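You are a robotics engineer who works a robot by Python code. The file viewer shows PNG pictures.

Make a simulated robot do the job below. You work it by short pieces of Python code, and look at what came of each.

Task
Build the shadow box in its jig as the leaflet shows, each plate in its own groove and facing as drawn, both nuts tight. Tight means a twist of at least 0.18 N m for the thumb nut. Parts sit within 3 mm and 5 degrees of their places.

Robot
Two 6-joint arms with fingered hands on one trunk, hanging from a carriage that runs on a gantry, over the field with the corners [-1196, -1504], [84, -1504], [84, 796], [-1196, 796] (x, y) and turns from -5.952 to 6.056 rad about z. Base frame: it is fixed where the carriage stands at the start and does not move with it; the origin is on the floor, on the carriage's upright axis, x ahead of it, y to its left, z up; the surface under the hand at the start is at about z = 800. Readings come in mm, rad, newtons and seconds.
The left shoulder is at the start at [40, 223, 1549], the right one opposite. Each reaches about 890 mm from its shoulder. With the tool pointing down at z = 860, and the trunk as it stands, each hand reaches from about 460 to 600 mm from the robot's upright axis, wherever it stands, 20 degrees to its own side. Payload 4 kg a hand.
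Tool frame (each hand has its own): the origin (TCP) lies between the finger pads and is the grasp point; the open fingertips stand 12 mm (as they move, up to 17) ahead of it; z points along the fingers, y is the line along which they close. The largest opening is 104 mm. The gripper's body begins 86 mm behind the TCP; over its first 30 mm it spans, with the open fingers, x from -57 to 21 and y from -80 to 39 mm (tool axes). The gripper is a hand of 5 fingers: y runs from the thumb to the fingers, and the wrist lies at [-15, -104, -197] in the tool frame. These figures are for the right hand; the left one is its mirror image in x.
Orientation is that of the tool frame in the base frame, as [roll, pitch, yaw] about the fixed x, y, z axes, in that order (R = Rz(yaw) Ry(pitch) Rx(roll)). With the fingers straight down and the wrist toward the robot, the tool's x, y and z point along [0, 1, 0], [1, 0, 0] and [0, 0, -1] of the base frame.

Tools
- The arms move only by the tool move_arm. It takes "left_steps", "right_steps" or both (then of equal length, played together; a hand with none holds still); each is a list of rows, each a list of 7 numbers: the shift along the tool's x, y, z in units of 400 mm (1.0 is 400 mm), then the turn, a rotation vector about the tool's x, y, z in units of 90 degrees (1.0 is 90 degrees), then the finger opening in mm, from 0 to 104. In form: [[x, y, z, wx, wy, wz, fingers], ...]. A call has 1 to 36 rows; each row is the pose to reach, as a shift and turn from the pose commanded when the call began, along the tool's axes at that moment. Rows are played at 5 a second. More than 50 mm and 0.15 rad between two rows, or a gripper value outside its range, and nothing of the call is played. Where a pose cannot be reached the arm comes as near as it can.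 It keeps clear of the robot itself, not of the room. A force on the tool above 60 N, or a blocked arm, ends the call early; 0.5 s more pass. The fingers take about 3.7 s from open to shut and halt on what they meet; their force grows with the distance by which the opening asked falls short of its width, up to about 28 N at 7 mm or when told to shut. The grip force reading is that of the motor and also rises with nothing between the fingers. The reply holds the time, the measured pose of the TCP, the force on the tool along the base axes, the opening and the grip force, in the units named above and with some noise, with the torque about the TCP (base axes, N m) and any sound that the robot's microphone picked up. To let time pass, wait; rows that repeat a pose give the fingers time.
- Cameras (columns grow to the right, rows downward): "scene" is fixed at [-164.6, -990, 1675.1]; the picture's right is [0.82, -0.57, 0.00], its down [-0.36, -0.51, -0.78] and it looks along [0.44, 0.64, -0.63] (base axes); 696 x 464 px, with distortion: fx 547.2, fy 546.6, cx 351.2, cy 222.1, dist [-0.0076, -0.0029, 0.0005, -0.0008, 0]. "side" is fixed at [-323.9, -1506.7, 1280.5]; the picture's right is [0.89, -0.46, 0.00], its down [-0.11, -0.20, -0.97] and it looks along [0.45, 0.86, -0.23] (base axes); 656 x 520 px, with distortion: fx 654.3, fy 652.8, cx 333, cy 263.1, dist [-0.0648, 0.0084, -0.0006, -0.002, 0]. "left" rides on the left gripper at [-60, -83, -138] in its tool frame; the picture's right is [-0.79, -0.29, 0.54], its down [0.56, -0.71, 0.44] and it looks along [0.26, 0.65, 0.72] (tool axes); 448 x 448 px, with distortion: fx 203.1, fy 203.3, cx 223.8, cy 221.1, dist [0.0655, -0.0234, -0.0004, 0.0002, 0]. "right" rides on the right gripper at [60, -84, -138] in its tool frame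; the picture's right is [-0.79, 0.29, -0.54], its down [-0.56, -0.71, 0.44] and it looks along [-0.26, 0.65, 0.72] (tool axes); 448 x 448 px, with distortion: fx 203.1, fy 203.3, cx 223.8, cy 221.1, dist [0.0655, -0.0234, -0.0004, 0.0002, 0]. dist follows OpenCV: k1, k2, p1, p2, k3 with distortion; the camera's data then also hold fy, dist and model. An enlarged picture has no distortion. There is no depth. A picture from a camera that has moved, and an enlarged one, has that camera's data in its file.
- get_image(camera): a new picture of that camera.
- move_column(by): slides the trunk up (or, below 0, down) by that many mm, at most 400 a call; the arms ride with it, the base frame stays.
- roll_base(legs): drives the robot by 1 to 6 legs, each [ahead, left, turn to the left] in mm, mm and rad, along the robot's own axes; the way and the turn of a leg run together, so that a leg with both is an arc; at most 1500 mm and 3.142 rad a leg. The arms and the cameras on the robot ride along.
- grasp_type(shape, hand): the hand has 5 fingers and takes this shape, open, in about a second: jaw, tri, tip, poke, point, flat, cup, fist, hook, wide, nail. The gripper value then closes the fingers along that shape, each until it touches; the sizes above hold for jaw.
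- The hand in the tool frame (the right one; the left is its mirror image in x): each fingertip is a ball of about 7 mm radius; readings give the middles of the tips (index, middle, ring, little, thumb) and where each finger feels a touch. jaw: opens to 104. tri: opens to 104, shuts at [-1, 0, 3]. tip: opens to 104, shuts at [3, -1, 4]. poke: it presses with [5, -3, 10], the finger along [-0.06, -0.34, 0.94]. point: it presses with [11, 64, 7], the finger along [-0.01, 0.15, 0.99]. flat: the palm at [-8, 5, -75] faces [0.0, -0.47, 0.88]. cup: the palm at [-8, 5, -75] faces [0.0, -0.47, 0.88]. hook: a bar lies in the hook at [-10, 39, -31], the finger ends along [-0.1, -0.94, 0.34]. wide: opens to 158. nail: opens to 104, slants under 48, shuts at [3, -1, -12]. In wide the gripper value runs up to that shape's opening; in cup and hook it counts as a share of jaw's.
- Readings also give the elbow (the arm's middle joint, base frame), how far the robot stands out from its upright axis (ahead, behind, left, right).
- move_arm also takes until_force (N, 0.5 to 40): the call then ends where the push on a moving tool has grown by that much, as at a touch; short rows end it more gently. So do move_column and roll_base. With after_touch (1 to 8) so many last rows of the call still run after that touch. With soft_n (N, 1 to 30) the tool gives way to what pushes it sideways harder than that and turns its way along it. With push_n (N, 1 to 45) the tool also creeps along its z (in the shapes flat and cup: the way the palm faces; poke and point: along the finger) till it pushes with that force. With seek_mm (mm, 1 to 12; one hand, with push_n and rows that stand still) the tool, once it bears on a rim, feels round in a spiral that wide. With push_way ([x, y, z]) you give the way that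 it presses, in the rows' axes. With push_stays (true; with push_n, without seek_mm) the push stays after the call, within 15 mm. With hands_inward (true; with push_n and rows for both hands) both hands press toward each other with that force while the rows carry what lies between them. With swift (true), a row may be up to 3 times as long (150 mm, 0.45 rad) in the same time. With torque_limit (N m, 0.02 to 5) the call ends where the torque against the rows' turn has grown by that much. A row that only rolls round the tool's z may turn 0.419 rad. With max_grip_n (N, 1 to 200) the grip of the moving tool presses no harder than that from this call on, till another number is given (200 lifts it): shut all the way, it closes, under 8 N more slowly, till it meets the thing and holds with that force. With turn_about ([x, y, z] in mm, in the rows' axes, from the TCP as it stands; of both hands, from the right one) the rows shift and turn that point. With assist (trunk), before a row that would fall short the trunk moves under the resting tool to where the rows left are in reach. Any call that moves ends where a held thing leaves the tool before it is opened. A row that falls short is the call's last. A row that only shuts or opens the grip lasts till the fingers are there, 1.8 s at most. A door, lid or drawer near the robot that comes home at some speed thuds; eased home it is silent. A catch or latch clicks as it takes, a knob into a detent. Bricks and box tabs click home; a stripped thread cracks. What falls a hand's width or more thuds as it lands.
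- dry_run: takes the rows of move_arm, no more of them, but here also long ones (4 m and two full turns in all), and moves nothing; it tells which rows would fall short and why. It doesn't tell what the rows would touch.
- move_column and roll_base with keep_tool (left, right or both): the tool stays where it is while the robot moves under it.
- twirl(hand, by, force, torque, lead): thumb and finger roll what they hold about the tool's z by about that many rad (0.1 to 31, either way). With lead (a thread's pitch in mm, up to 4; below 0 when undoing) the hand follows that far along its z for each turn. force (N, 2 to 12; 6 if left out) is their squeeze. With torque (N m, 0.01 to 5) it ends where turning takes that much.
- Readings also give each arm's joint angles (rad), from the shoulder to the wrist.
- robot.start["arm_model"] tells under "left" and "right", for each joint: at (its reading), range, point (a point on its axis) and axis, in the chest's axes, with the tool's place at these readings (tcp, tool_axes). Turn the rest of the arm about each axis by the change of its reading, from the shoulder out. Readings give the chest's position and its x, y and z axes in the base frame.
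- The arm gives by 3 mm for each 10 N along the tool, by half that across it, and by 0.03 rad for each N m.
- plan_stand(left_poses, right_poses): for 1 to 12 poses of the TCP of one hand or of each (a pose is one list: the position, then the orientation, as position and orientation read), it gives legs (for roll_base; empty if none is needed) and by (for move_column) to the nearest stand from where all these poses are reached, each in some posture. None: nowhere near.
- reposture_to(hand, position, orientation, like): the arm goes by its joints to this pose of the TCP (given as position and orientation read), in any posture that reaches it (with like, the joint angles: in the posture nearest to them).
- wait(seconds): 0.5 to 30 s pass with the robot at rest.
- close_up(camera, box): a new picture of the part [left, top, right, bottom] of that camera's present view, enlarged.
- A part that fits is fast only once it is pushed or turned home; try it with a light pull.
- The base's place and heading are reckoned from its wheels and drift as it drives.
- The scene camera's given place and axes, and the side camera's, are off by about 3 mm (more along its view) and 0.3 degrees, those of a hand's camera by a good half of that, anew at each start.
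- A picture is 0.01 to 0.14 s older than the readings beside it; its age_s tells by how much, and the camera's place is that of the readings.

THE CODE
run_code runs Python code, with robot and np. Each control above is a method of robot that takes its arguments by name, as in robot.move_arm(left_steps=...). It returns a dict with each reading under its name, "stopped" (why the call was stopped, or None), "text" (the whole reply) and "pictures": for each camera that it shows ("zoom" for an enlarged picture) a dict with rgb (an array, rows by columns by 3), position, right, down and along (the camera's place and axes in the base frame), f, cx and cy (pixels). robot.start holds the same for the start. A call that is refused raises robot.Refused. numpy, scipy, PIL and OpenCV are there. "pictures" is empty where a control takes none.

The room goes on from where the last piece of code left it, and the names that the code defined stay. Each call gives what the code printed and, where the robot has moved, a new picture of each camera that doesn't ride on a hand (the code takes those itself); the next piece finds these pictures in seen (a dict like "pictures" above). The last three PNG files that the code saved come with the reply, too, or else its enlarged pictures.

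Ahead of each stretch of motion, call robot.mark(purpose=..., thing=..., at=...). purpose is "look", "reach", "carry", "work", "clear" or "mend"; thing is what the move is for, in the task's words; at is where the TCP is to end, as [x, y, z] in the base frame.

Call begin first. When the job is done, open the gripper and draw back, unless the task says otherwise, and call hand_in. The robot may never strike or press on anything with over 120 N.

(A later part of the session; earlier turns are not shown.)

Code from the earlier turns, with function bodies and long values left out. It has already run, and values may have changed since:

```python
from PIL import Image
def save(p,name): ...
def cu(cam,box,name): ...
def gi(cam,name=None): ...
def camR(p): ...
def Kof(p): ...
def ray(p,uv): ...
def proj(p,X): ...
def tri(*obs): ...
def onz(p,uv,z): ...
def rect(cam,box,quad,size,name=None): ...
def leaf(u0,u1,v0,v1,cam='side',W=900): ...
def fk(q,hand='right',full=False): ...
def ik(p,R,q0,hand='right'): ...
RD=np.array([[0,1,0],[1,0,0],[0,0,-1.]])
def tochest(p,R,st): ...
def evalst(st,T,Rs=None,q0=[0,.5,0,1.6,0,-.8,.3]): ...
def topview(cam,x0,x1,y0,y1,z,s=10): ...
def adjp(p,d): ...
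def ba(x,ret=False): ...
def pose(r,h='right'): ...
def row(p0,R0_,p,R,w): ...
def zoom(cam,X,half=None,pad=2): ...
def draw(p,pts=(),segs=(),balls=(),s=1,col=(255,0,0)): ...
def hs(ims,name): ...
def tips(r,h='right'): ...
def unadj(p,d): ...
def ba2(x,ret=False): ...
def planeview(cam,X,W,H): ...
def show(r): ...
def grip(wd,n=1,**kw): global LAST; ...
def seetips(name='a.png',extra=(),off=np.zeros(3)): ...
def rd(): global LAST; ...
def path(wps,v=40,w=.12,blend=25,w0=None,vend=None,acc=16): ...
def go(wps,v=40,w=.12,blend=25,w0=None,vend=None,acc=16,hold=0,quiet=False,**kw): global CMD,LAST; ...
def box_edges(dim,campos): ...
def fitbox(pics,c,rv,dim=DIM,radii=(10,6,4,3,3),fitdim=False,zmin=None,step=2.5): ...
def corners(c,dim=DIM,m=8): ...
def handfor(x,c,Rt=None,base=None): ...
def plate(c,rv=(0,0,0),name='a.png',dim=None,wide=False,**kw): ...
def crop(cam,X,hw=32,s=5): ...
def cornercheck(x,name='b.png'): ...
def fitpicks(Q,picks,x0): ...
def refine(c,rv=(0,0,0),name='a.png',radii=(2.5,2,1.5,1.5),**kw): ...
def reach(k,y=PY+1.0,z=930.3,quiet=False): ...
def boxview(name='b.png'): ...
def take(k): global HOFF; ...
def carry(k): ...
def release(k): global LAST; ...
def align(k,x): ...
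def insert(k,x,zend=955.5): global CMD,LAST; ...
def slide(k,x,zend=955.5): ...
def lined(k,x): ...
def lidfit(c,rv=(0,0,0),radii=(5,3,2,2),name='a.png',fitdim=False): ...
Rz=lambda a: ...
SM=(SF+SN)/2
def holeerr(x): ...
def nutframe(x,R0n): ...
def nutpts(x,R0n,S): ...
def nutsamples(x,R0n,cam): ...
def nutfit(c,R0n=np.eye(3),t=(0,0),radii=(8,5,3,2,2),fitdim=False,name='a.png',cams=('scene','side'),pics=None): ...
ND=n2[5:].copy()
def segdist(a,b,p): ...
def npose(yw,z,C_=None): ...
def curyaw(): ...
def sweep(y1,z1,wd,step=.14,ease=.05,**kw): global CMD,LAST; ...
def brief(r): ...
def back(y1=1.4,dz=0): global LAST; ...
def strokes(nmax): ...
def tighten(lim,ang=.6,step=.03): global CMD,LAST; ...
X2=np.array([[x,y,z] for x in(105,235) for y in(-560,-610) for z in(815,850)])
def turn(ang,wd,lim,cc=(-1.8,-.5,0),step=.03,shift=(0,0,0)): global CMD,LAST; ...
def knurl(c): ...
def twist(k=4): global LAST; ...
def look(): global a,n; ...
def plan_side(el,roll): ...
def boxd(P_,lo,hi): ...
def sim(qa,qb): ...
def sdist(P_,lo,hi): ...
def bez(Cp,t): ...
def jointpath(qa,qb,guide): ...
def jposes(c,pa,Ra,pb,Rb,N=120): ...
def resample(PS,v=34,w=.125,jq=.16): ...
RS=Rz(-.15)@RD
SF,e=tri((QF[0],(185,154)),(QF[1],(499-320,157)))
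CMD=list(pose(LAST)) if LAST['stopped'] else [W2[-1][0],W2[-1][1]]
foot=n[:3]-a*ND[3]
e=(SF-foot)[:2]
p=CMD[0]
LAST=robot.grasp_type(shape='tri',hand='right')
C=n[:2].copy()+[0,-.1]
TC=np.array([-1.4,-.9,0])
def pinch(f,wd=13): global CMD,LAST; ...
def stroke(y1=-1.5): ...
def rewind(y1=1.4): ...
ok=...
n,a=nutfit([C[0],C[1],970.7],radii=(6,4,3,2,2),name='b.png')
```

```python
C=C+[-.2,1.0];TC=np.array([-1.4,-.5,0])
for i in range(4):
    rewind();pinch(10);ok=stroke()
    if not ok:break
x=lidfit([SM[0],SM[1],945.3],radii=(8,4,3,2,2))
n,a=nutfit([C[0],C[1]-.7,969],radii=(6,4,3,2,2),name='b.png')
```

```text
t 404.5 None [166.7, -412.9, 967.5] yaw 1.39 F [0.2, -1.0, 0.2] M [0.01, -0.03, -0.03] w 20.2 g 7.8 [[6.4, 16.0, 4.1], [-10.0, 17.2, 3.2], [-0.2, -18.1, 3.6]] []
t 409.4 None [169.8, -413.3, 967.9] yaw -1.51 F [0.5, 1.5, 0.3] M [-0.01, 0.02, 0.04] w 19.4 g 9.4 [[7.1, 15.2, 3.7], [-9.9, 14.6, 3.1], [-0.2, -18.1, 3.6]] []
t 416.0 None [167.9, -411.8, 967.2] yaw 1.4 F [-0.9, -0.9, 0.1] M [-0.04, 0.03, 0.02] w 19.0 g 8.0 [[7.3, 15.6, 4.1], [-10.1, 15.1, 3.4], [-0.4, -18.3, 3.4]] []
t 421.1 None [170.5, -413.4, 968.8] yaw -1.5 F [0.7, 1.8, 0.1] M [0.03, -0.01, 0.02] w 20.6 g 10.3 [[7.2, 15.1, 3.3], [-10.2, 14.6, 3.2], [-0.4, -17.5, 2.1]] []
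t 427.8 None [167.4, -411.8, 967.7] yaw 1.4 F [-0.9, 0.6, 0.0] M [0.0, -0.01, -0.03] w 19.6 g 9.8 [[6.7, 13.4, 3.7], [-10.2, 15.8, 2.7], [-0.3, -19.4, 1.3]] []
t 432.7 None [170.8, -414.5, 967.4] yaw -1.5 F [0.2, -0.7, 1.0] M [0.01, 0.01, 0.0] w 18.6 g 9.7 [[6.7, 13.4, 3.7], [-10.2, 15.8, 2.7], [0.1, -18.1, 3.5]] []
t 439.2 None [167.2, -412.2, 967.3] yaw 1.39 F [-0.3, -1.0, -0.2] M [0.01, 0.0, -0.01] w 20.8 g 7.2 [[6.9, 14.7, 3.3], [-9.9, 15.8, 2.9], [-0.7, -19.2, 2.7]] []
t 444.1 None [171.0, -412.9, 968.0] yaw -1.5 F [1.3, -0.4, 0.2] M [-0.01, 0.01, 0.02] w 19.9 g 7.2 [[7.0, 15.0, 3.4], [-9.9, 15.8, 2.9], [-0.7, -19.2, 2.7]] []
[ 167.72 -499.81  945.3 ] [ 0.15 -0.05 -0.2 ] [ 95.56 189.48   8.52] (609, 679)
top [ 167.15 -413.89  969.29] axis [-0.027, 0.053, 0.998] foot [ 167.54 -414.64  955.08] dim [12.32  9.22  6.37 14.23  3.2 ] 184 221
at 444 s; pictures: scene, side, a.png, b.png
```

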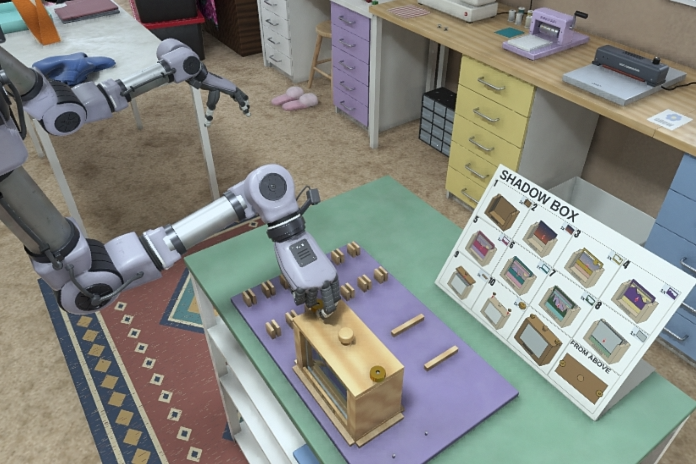

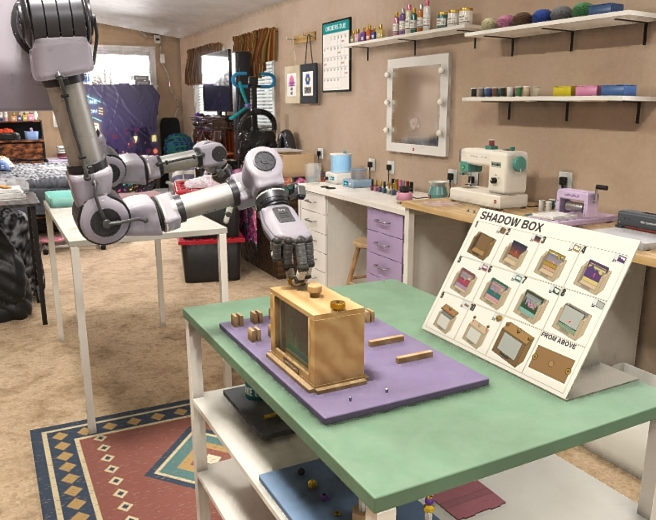

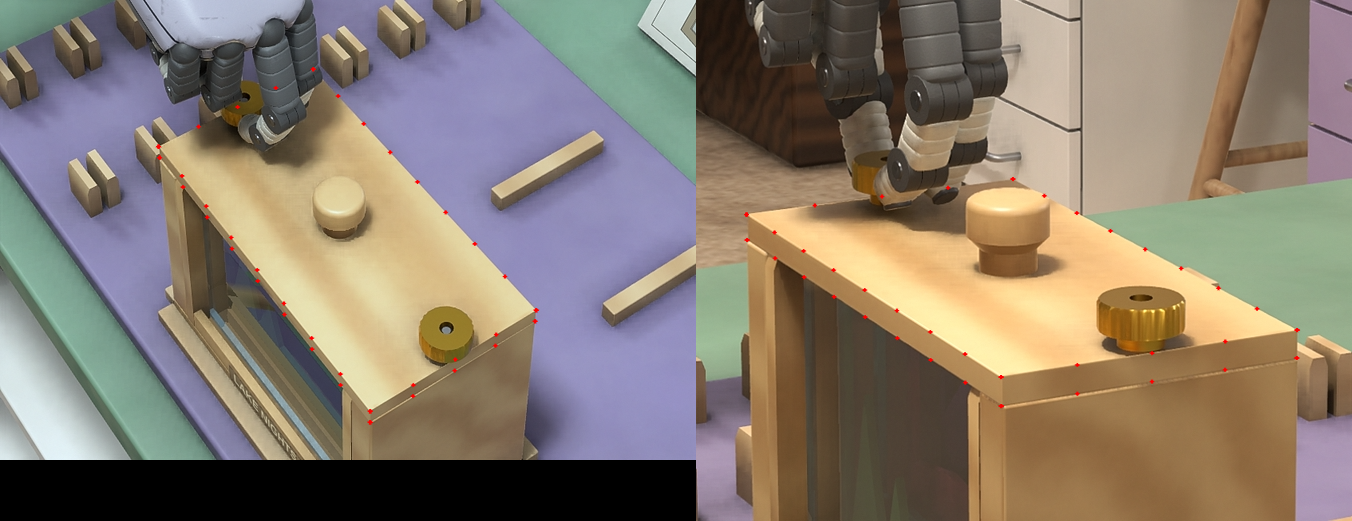

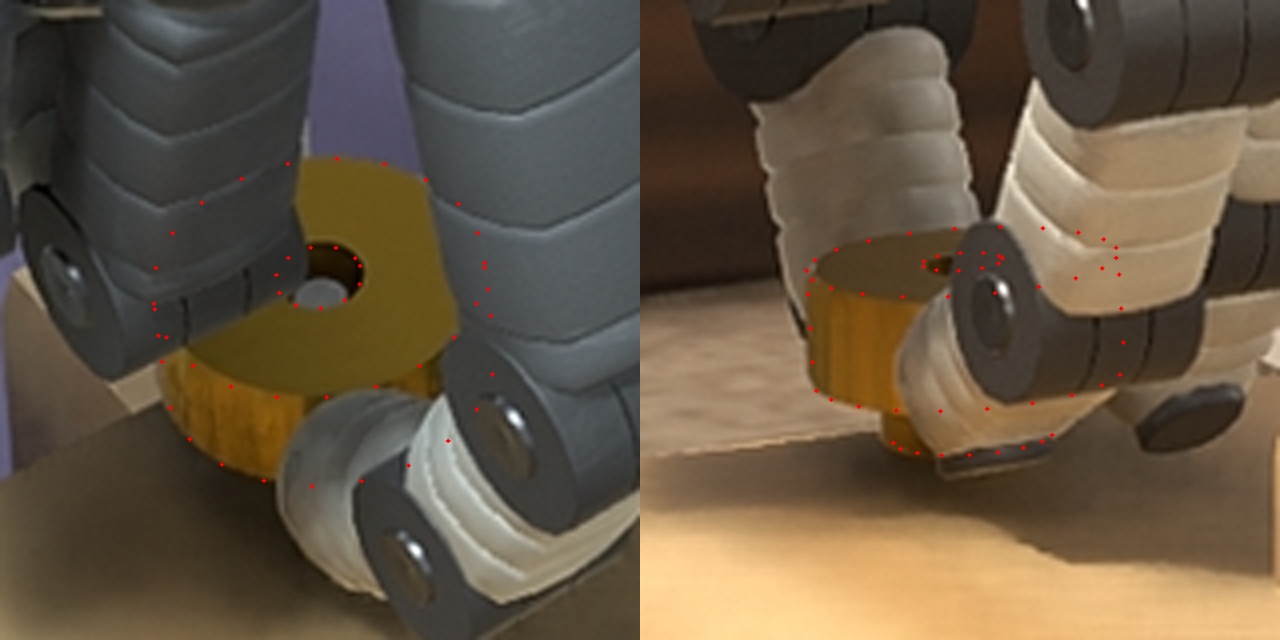

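```python
C=np.array([167.9,-412.9]);print(CMD[0])
for i in range(2):
    back(1.4,dz=max(-1,min(0,(967.3-.4*i)-CMD[0][2])));assert not LAST['stopped']
    CMD[0]=CMD[0]+.3*(pose(LAST)[0]-CMD[0])
    pinch(14);ok=stroke(-1.5 if i==0 else -.35)
    if not ok:break
KS=[];look()
```

```text
[ 170.   -412.9   966.97]
t 450.3 None [166.1, -414.2, 966.3] yaw 1.4 F [-1.7, -1.7, 0.4] M [-0.01, 0.03, -0.06] w 21.8 g 14.3 [[7.0, 15.7, 3.4], [-10.4, 17.0, 3.2], [0.3, -15.6, 2.5]] []
t 455.4 None [170.1, -412.8, 966.9] yaw -1.51 F [1.6, 6.3, -0.5] M [0.04, -0.02, 0.01] w 21.7 g 13.7 [[7.0, 15.7, 3.4], [-10.4, 17.0, 3.2], [0.3, -15.6, 2.5]] []
top [ 167.74 -413.78  968.38] axis [0.0, 0.035, 0.999] foot [ 167.73 -414.28  954.16] dim [12.32  9.22  6.37 14.23  3.2 ] 168 214
nut in tool [-2.42  0.82 -1.48]
at 455 s; pictures: scene, side, b.png, c.png
```

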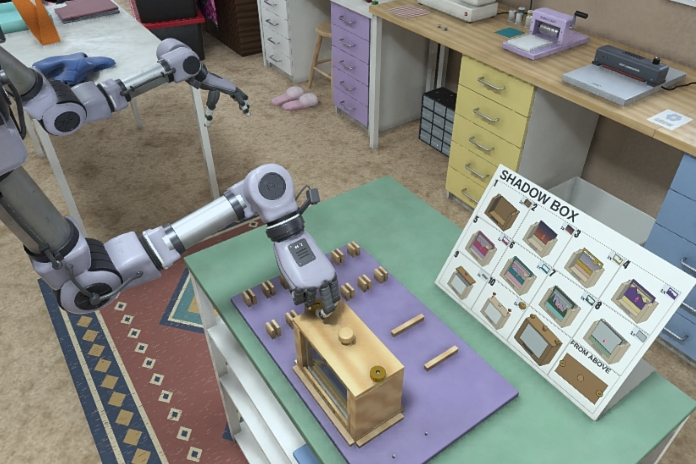

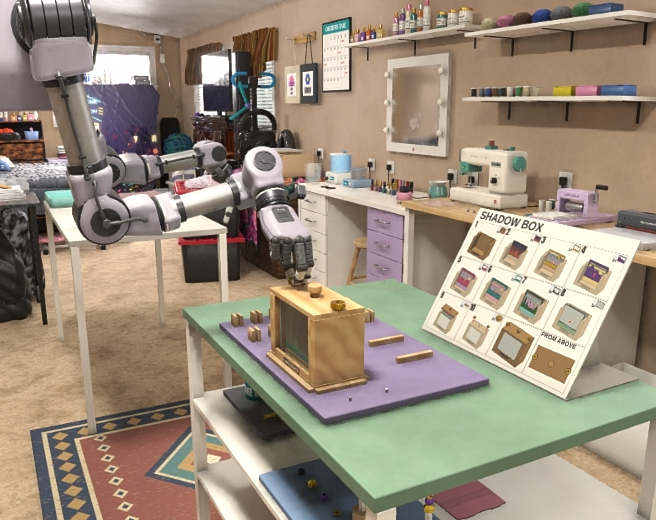

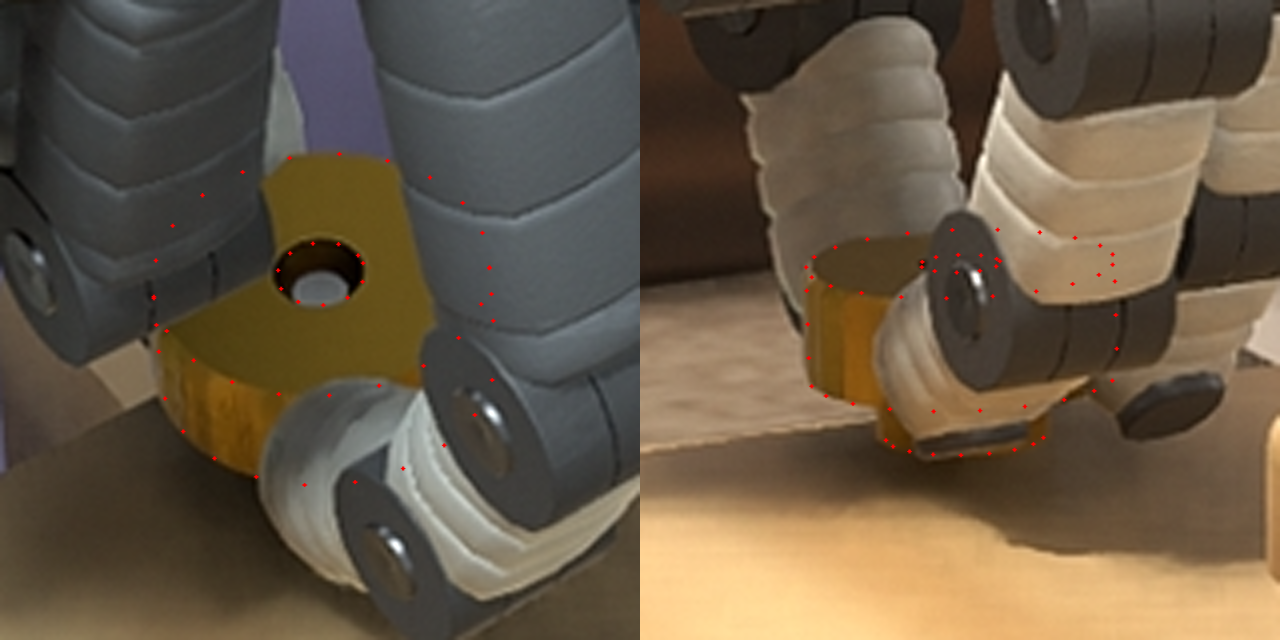

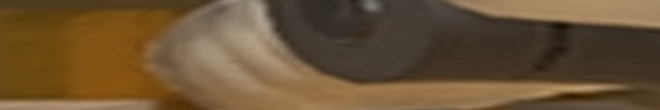

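```python
C=np.array([168.1,-412.6]);TC=np.array([-1.4,-.2,0])
back(1.4,dz=967-CMD[0][2]);assert not LAST['stopped']
print(pose(LAST)[0]-CMD[0])
CMD[0]=CMD[0]+.3*(pose(LAST)[0]-CMD[0])
pinch(14);ok=stroke(-.4)
KS=[];look()
```

```text
[ 0.75 -0.84  0.1 ]
t 462.4 None [165.7, -412.8, 966.7] yaw 1.4 F [-0.6, -2.5, -0.2] M [0.0, 0.01, -0.02] w 17.8 g 13.8 [[7.0, 14.8, 3.4], [-9.8, 16.4, 4.5], [-0.5, -17.0, 3.0]] []
t 465.8 None [168.2, -409.9, 966.8] yaw -0.41 F [0.9, 2.9, 0.8] M [0.03, -0.01, 0.04] w 16.5 g 13.0 [[7.0, 14.8, 3.4], [-9.8, 16.6, 3.8], [-1.1, -17.0, 2.9]] []
top [ 167.7  -414.02  968.11] axis [0.006, 0.004, 1.0] foot [ 167.61 -414.09  953.87] dim [12.32  9.22  6.37 14.23  3.2 ] 206 244
nut in tool [-3.98  1.17 -1.32]
at 466 s; pictures: scene, side, b.png, c.png
```

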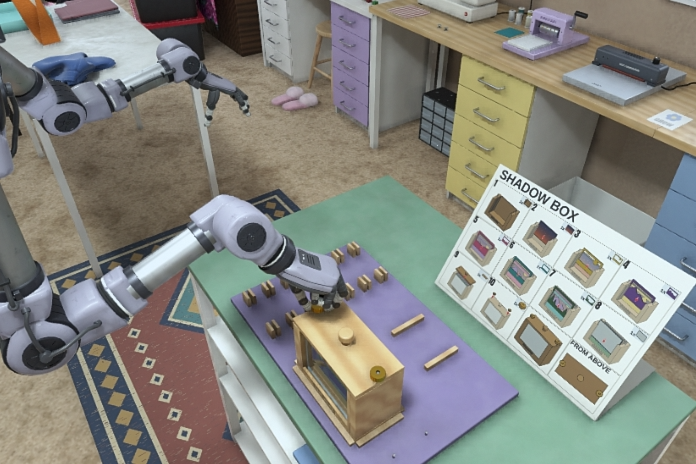

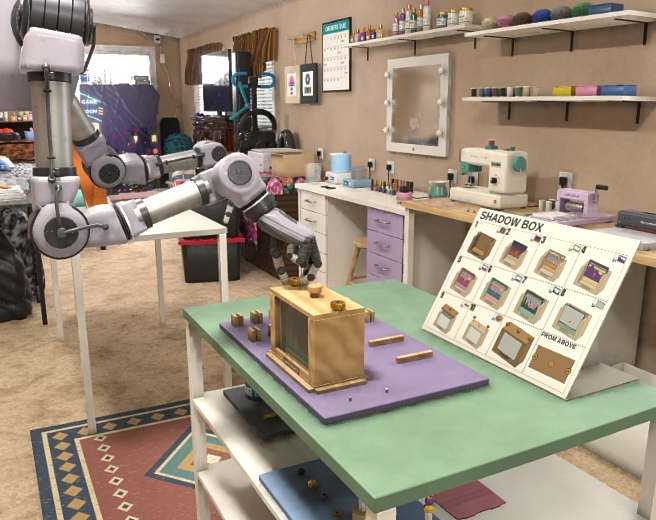

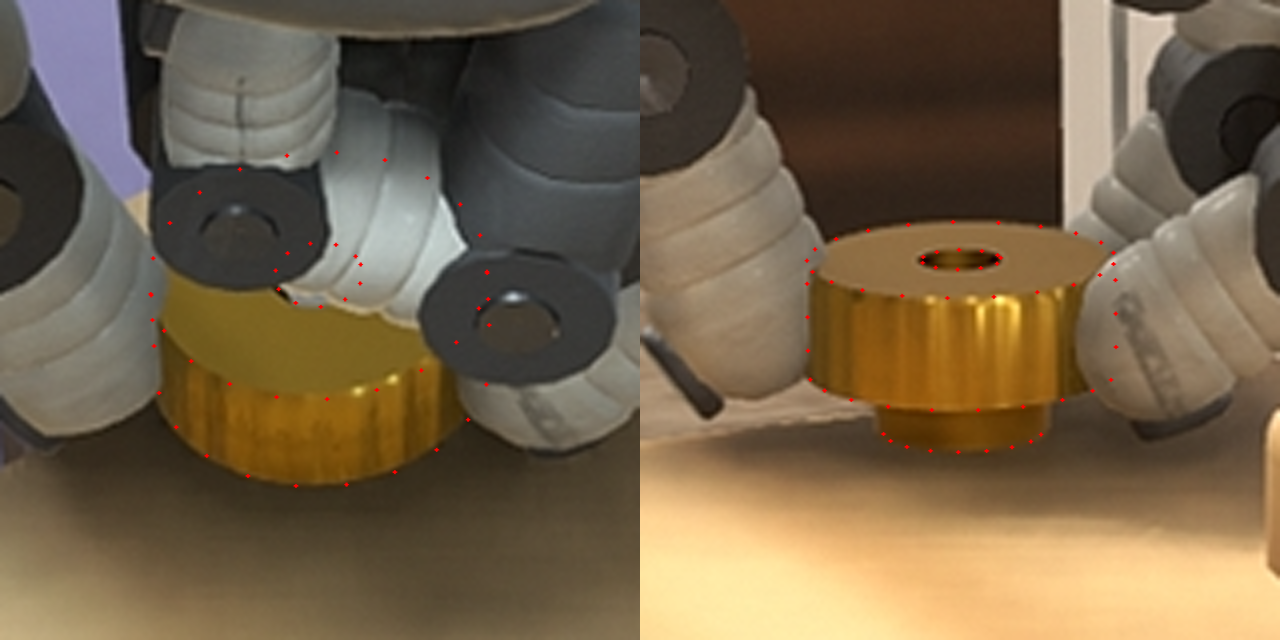

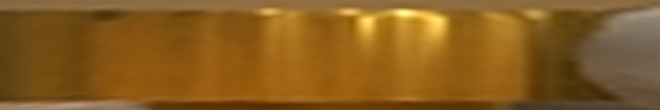

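```python
C=np.array([167.9,-412.3]);TC=np.array([-1.5,-.2,0])
back(.5,dz=966.8-CMD[0][2]);assert not LAST['stopped']
print(pose(LAST)[0]-CMD[0])
n,a=nutfit([167.7,-413.7,968.1],radii=(6,4,3,2,2),name=None)
A,B=seetips('a.png',extra=[n[:3]])
CMD[0]=CMD[0]+.4*(pose(LAST)[0]-CMD[0])
pinch(20,12)
KS=[];look()
```

```text
[-0.16  0.49 -0.9 ]
top [ 167.58 -413.9   968.26] axis [0.014, 0.01, 1.0] foot [ 167.38 -414.04  954.03] dim [12.32  9.22  6.37 14.23  3.2 ] 270 297
t 470.9 None [167.1, -410.9, 965.9] yaw 0.49 F [0.7, 1.1, -0.9] M [0.0, 0.0, 0.0] w 18.5 g 14.0 [[7.1, 14.6, 4.5], [-9.6, 16.3, 2.7], [0.1, -16.9, 3.3]] []
top [ 167.53 -413.79  968.09] axis [0.007, 0.012, 1.0] foot [ 167.43 -413.95  953.86] dim [12.32  9.22  6.37 14.23  3.2 ] 232 263
nut in tool [-2.75 -0.99 -2.19]
at 471 s; pictures: scene, side, a.png, b.png, c.png
```

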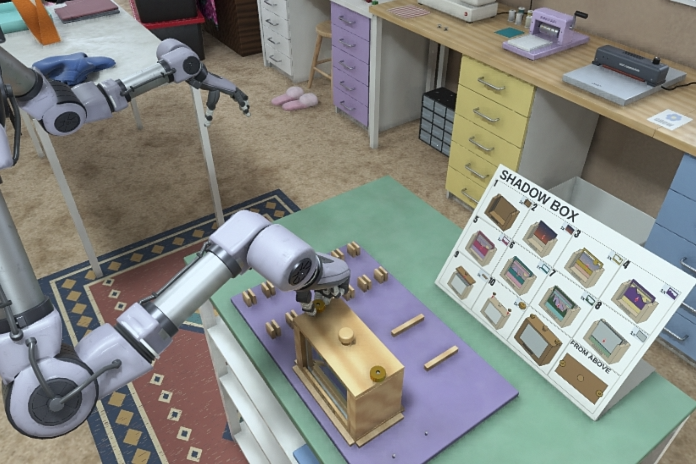

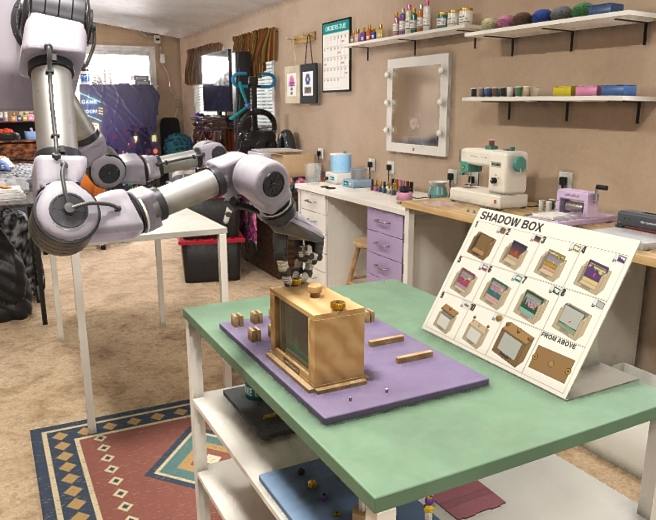

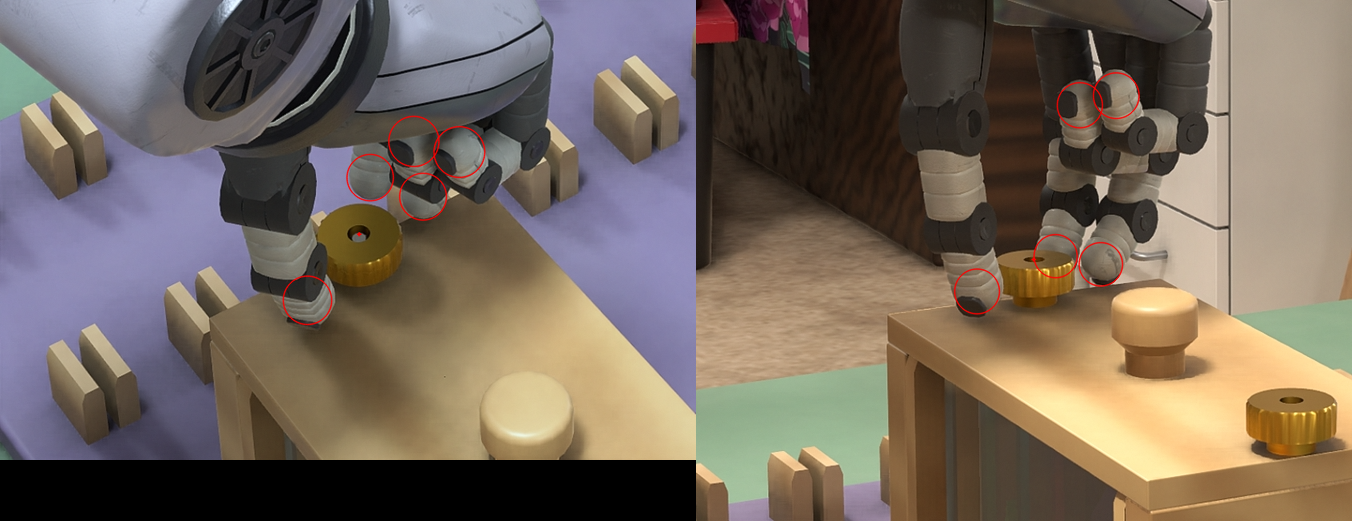

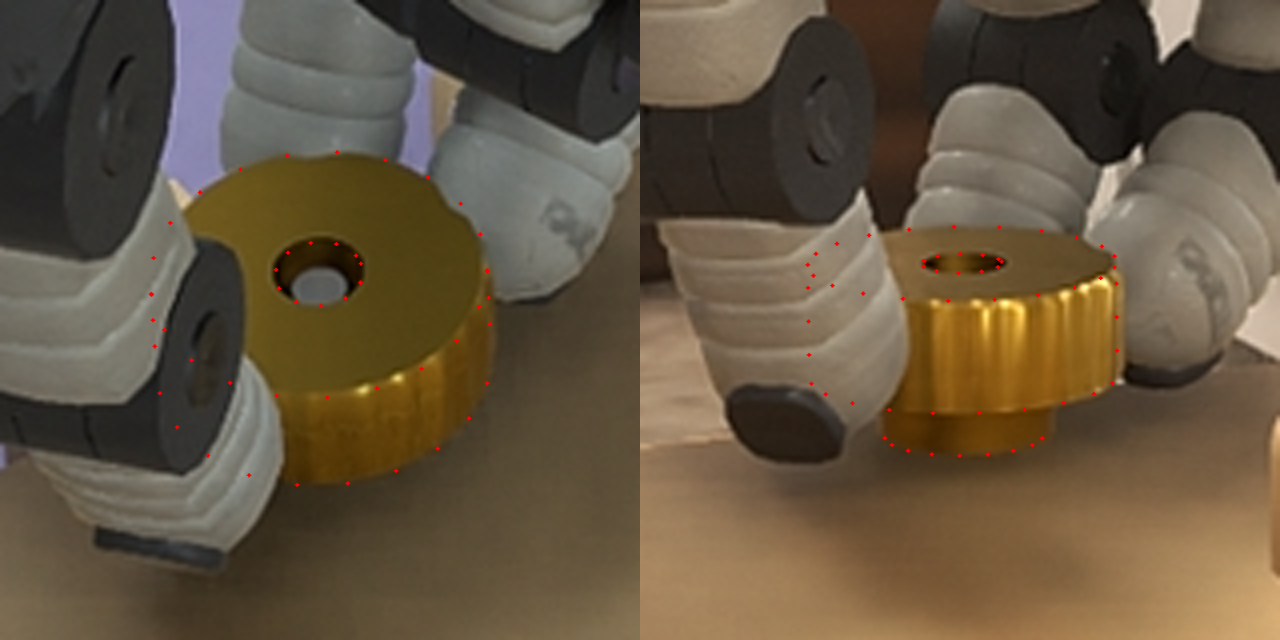

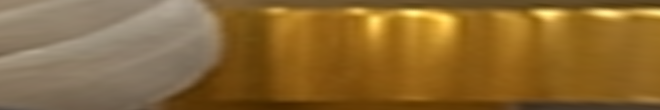

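```python
LAST=robot.move_arm(right_steps=[[0,0,0,0,0,0,8]],max_grip_n=200);brief(LAST)
assert LAST['right_width']>12
turn(.9,8,.17,cc=(-1.7,0,0),step=.045)
look()
```

```text
t 471.5 None [166.4, -411.6, 965.9] yaw 0.49 F [0.28, 1.2, 0.13] M [-0.02, -0.03, -0.04] w 18.4 g 19.7 [[7.0, 14.8, 2.8], [-9.8, 14.7, 3.2], [-1.0, -17.3, 2.2]] []
t 477.0 stopped in row 16 (right hand): the torque grew by the amount asked; the commanded pose is now the measured one [167.1, -410.5, 964.6] yaw -0.12 F [0.8, 0.3, -0.3] M [0.01, -0.02, 0.09] w 15.9 g 28.2 [[7.0, 14.8, 2.8], [-9.8, 14.7, 3.2], [-1.0, -17.3, 2.2]] []
   touch [[5.7, 9.1, 2.5], [-8.5, 11.8, 3.0], None, None, [0.1, -12.1, 1.8]]
top [ 167.49 -413.81  967.98] axis [0.012, 0.004, 1.0] foot [ 167.31 -413.86  953.74] dim [12.32  9.22  6.37 14.23  3.2 ] 228 248
nut in tool [-3.21  0.78 -3.41]
at 477 s; pictures: scene, side, b.png, c.png
```

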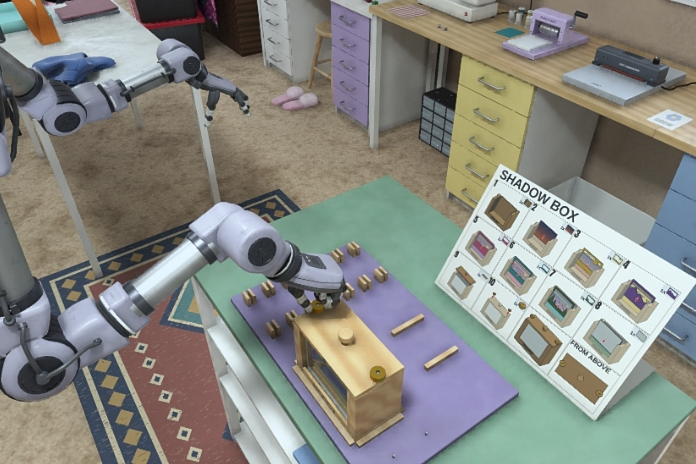

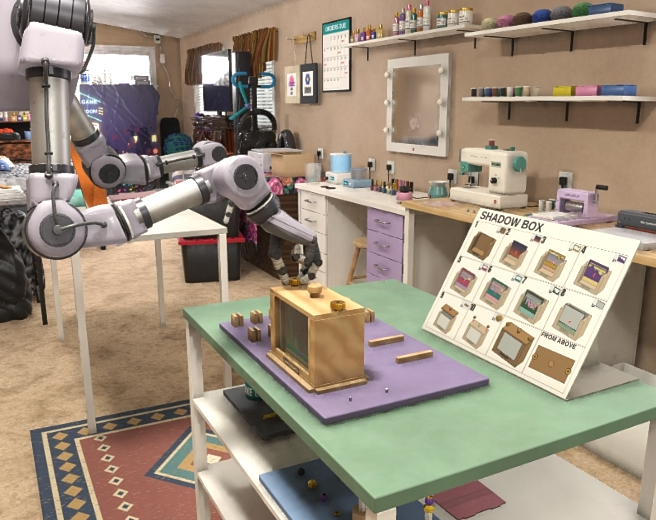

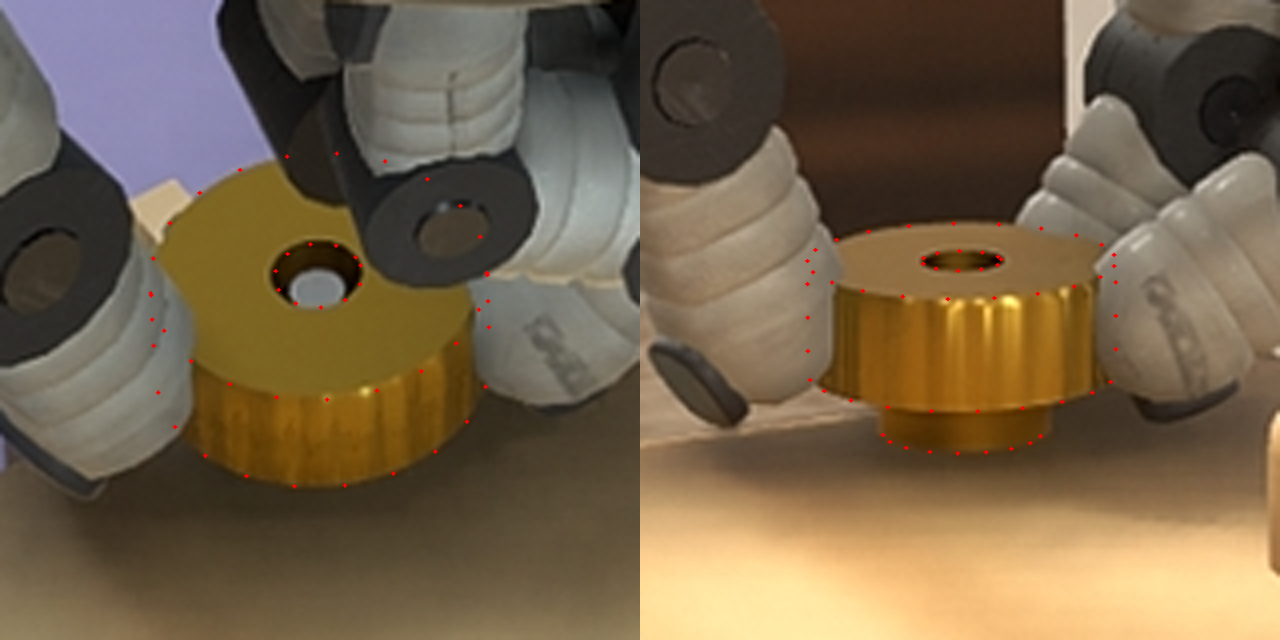

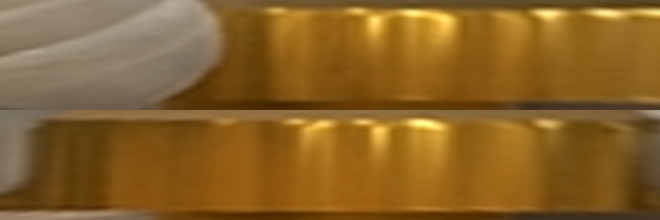

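```python
turn(.24,8,.25,cc=(-1.9,0,0),step=.03)
look()
```

```text
t 479.8 None [168.6, -410.6, 965.7] yaw -0.36 F [1.2, 0.7, 0.3] M [0.02, -0.04, 0.26] w 16.0 g 28.0 [[7.0, 14.8, 2.8], [-9.8, 14.7, 3.2], [-0.1, -16.8, 1.1]] []
   touch [[5.1, 11.5, 3.5], [-8.3, 11.6, 2.5], None, None, [-0.5, -11.6, 2.3]]
top [ 167.49 -413.88  968.05] axis [0.009, 0.006, 1.0] foot [ 167.36 -413.97  953.82] dim [12.32  9.22  6.37 14.23  3.2 ] 201 223
nut in tool [-3.45  0.1  -2.37]
at 480 s; pictures: scene, side, b.png, c.png
```

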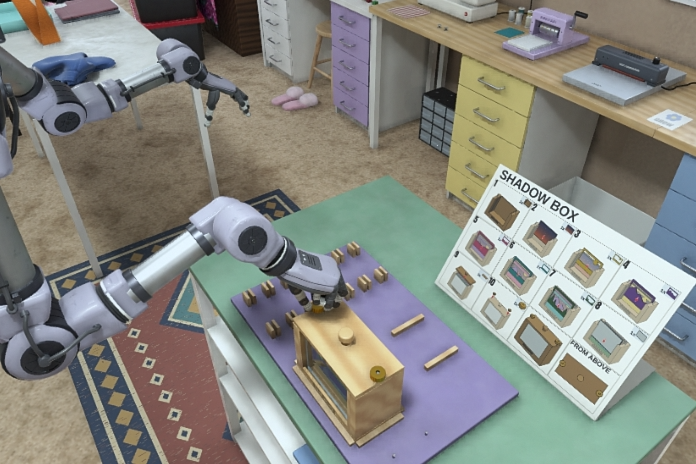

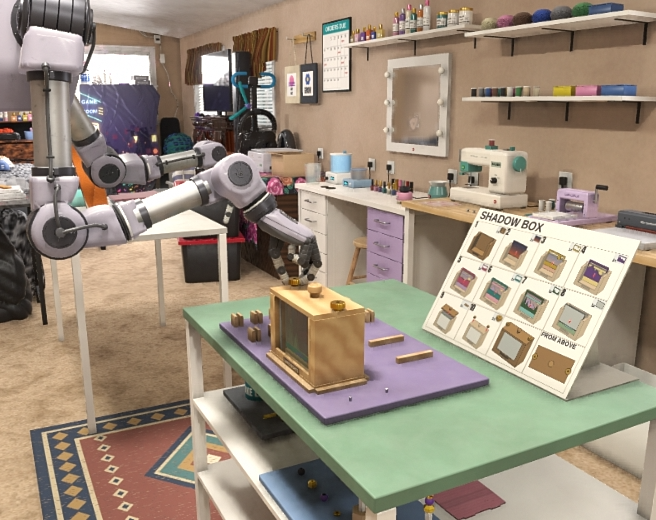

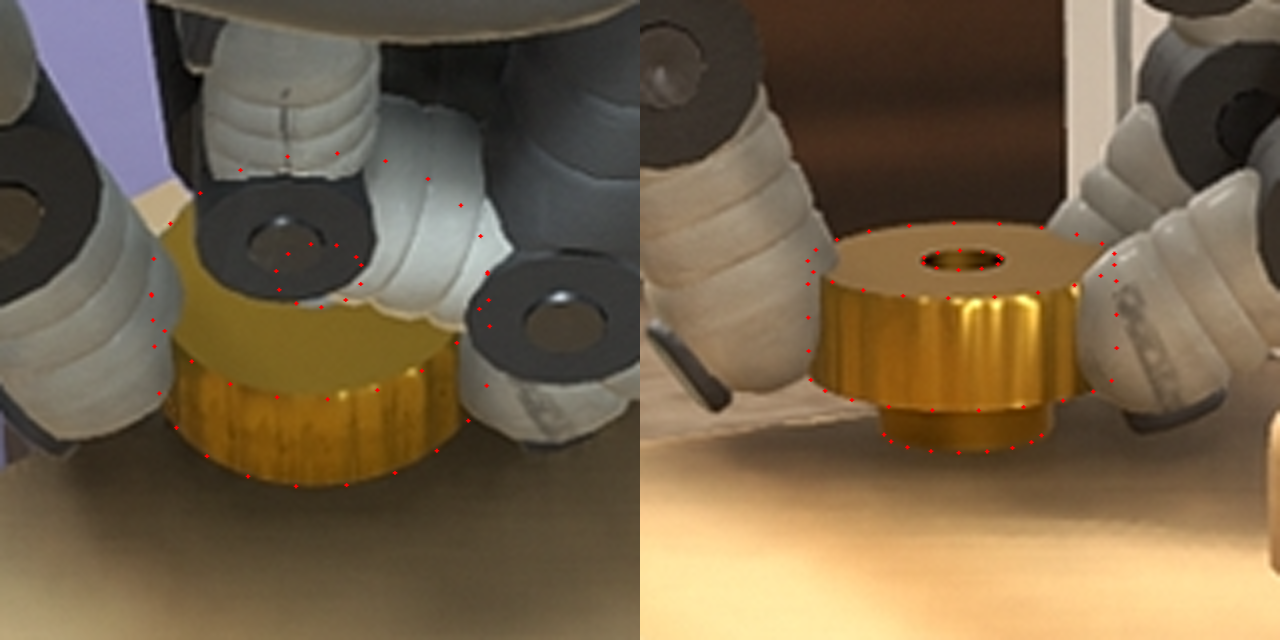

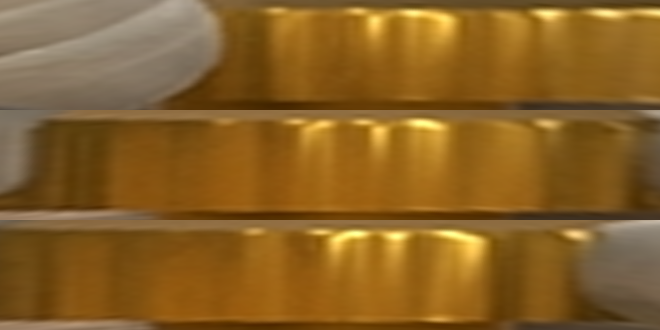

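```python
m=twist(3)
if m<.25:
    turn(.06 if m>.22 else .12,8,.2,cc=(-2,0,0));m=twist(2);look()
```

```text
twist [0.26, 0.27, 0.25, 0.27] 0.263 F [1.59, 1.42, 0.19]
at 481 s; pictures: scene, side
```

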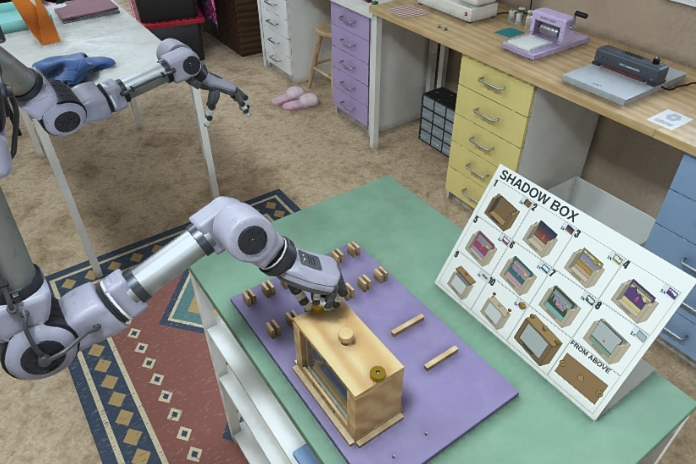

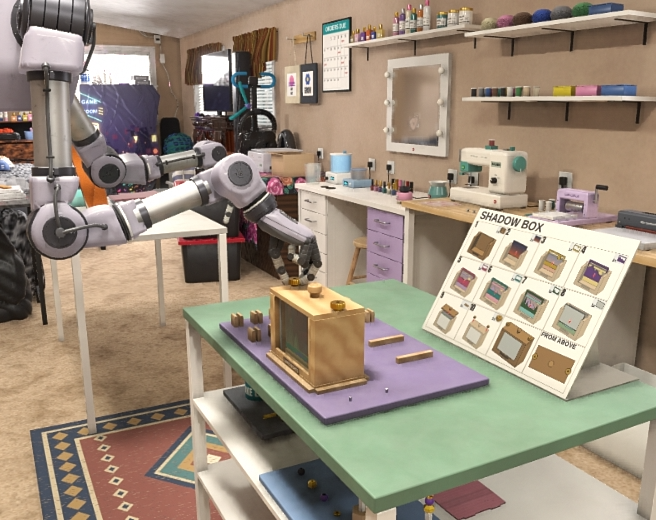

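```python
robot.mark(purpose='clear',thing='thumb nut',at=[200,-340,1085])
LAST=robot.move_arm(right_steps=[[0,0,0,0,0,0,38]]);brief(LAST)
p=CMD[0]
go([([p[0],p[1],1030],CMD[1],60),([200,-340,1085],RD,100)],w0=38,v=28,blend=25,acc=9,vend=8)
x=lidfit([SM[0],SM[1],945.3],radii=(6,4,3,2,2),name='d.png')
nn,_=nutfit([168,-586.4,967.7],radii=(6,4,3,2,2),name=None)
nf,_=nutfit([167.6,-413.8,968],radii=(6,4,3,2,2),name=None)
X=np.array([[x_,y_,z_] for x_ in(105,230) for y_ in(-400,-610) for z_ in(815,980)])
hs([draw(zoom('scene',X)),draw(zoom('side',X))],'a.png')
Xf=np.array([[121,-398,982],[121,-600,982],[121,-600,815],[121,-398,815.]])
Image.fromarray(knurl(nn[:3])).save('c.png')
hs([draw(zoom('scene',X2)),draw(zoom('side',X2))],'b.png')
```

```text
t 482.8 None [167.9, -411.7, 966.9] yaw -0.36 F [0.84, 1.11, 0.08] M [0.0, -0.02, 0.03] w 39.2 g 0.1 [[7.1, 25.5, 4.3], [-9.6, 25.3, 4.1], [-0.4, -27.2, 2.4]] []
t 485.1 stop None p [202.1, -338.3, 1086.6] o [-3.136, 0.002, 1.567] F [0.1, -0.1, -0.5] M [0.01, 0.01, -0.03] w 86.5 g 0.1
    right_fingertips: [[10.0, 49.7, 3.8], [-9.3, 50.4, 4.5], [-27.1, -8.3, -55.3], [-42.3, -9.2, -61.3], [-0.3, -51.8, 2.8]]
    right_joint angles: [0.122, -0.122, 0.0, 2.234, -0.112, -1.712, -0.072]
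    right joints allow a turn about the tool's z of: [0.0, -1.396]
    robot x, y, heading: [-247.9, -94.5, 0.001]
    chest position: [-249.4, -90.9, 1426.5]
    err [2.1 1.7 1.6]
[ 167.74 -499.94  945.31] [ 0.14 -0.05 -0.22] [ 95.56 189.48   8.52] (636, 682)
top [ 168.   -586.66  967.76] axis [0.018, 0.017, 1.0] foot [ 167.74 -586.9   953.53] dim [12.32  9.22  6.37 14.23  3.2 ] 285 315
top [ 167.56 -413.93  968.15] axis [0.014, 0.002, 1.0] foot [ 167.36 -413.96  953.91] dim [12.32  9.22  6.37 14.23  3.2 ] 288 315
at 485 s; pictures: scene, side, a.png, c.png, b.png
```

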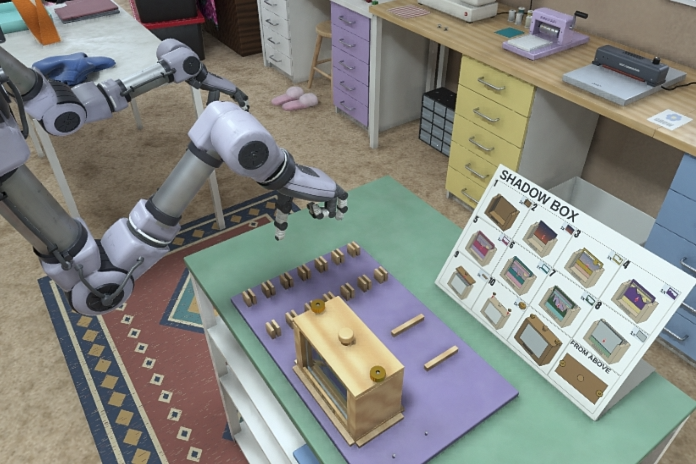

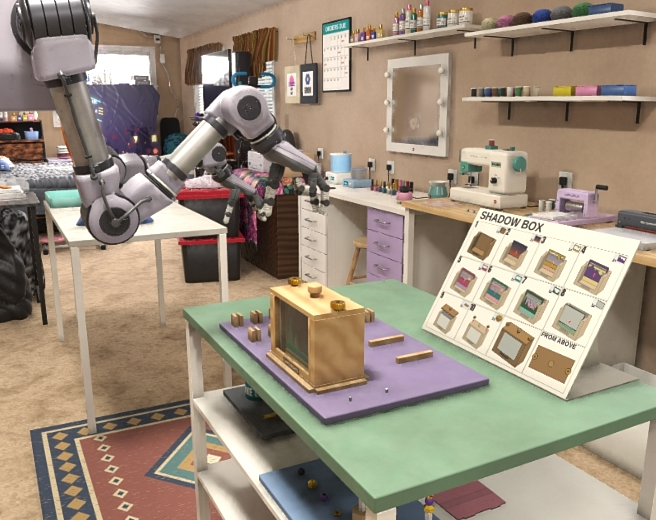

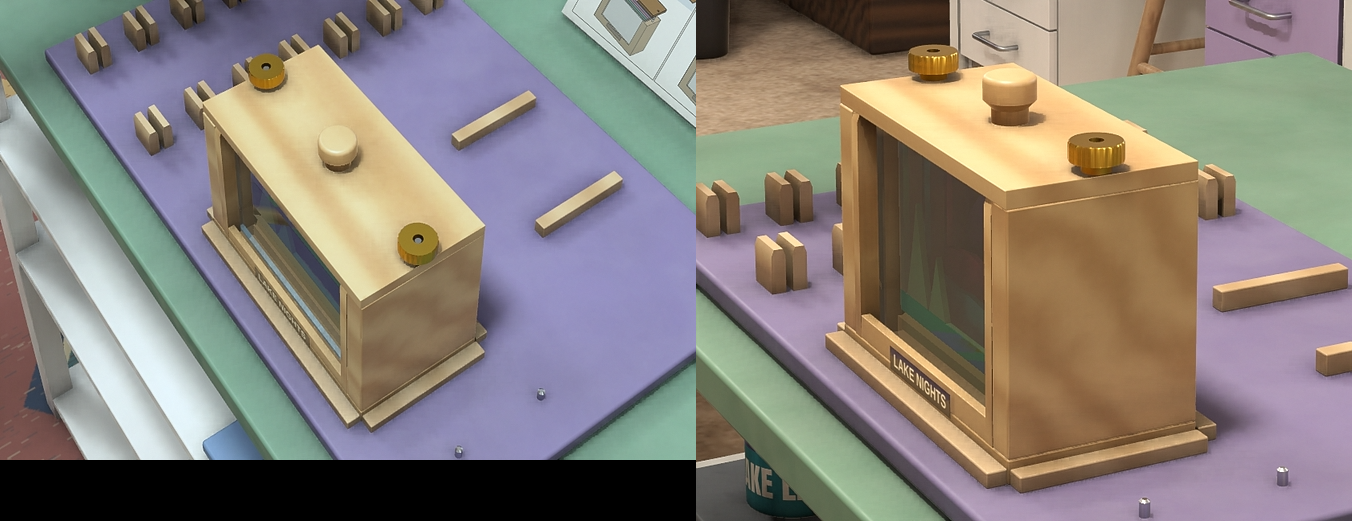

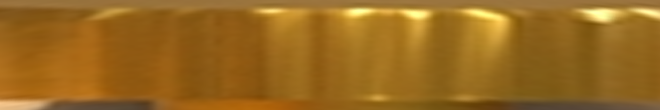

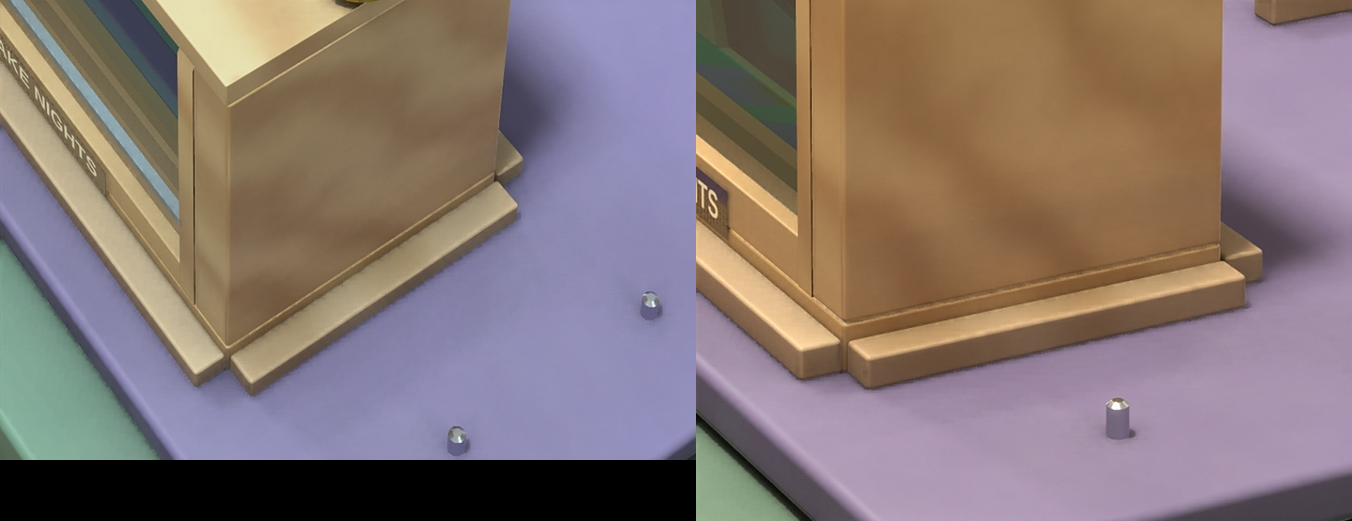

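Request:
hand_in()

```text
Handed in.
```

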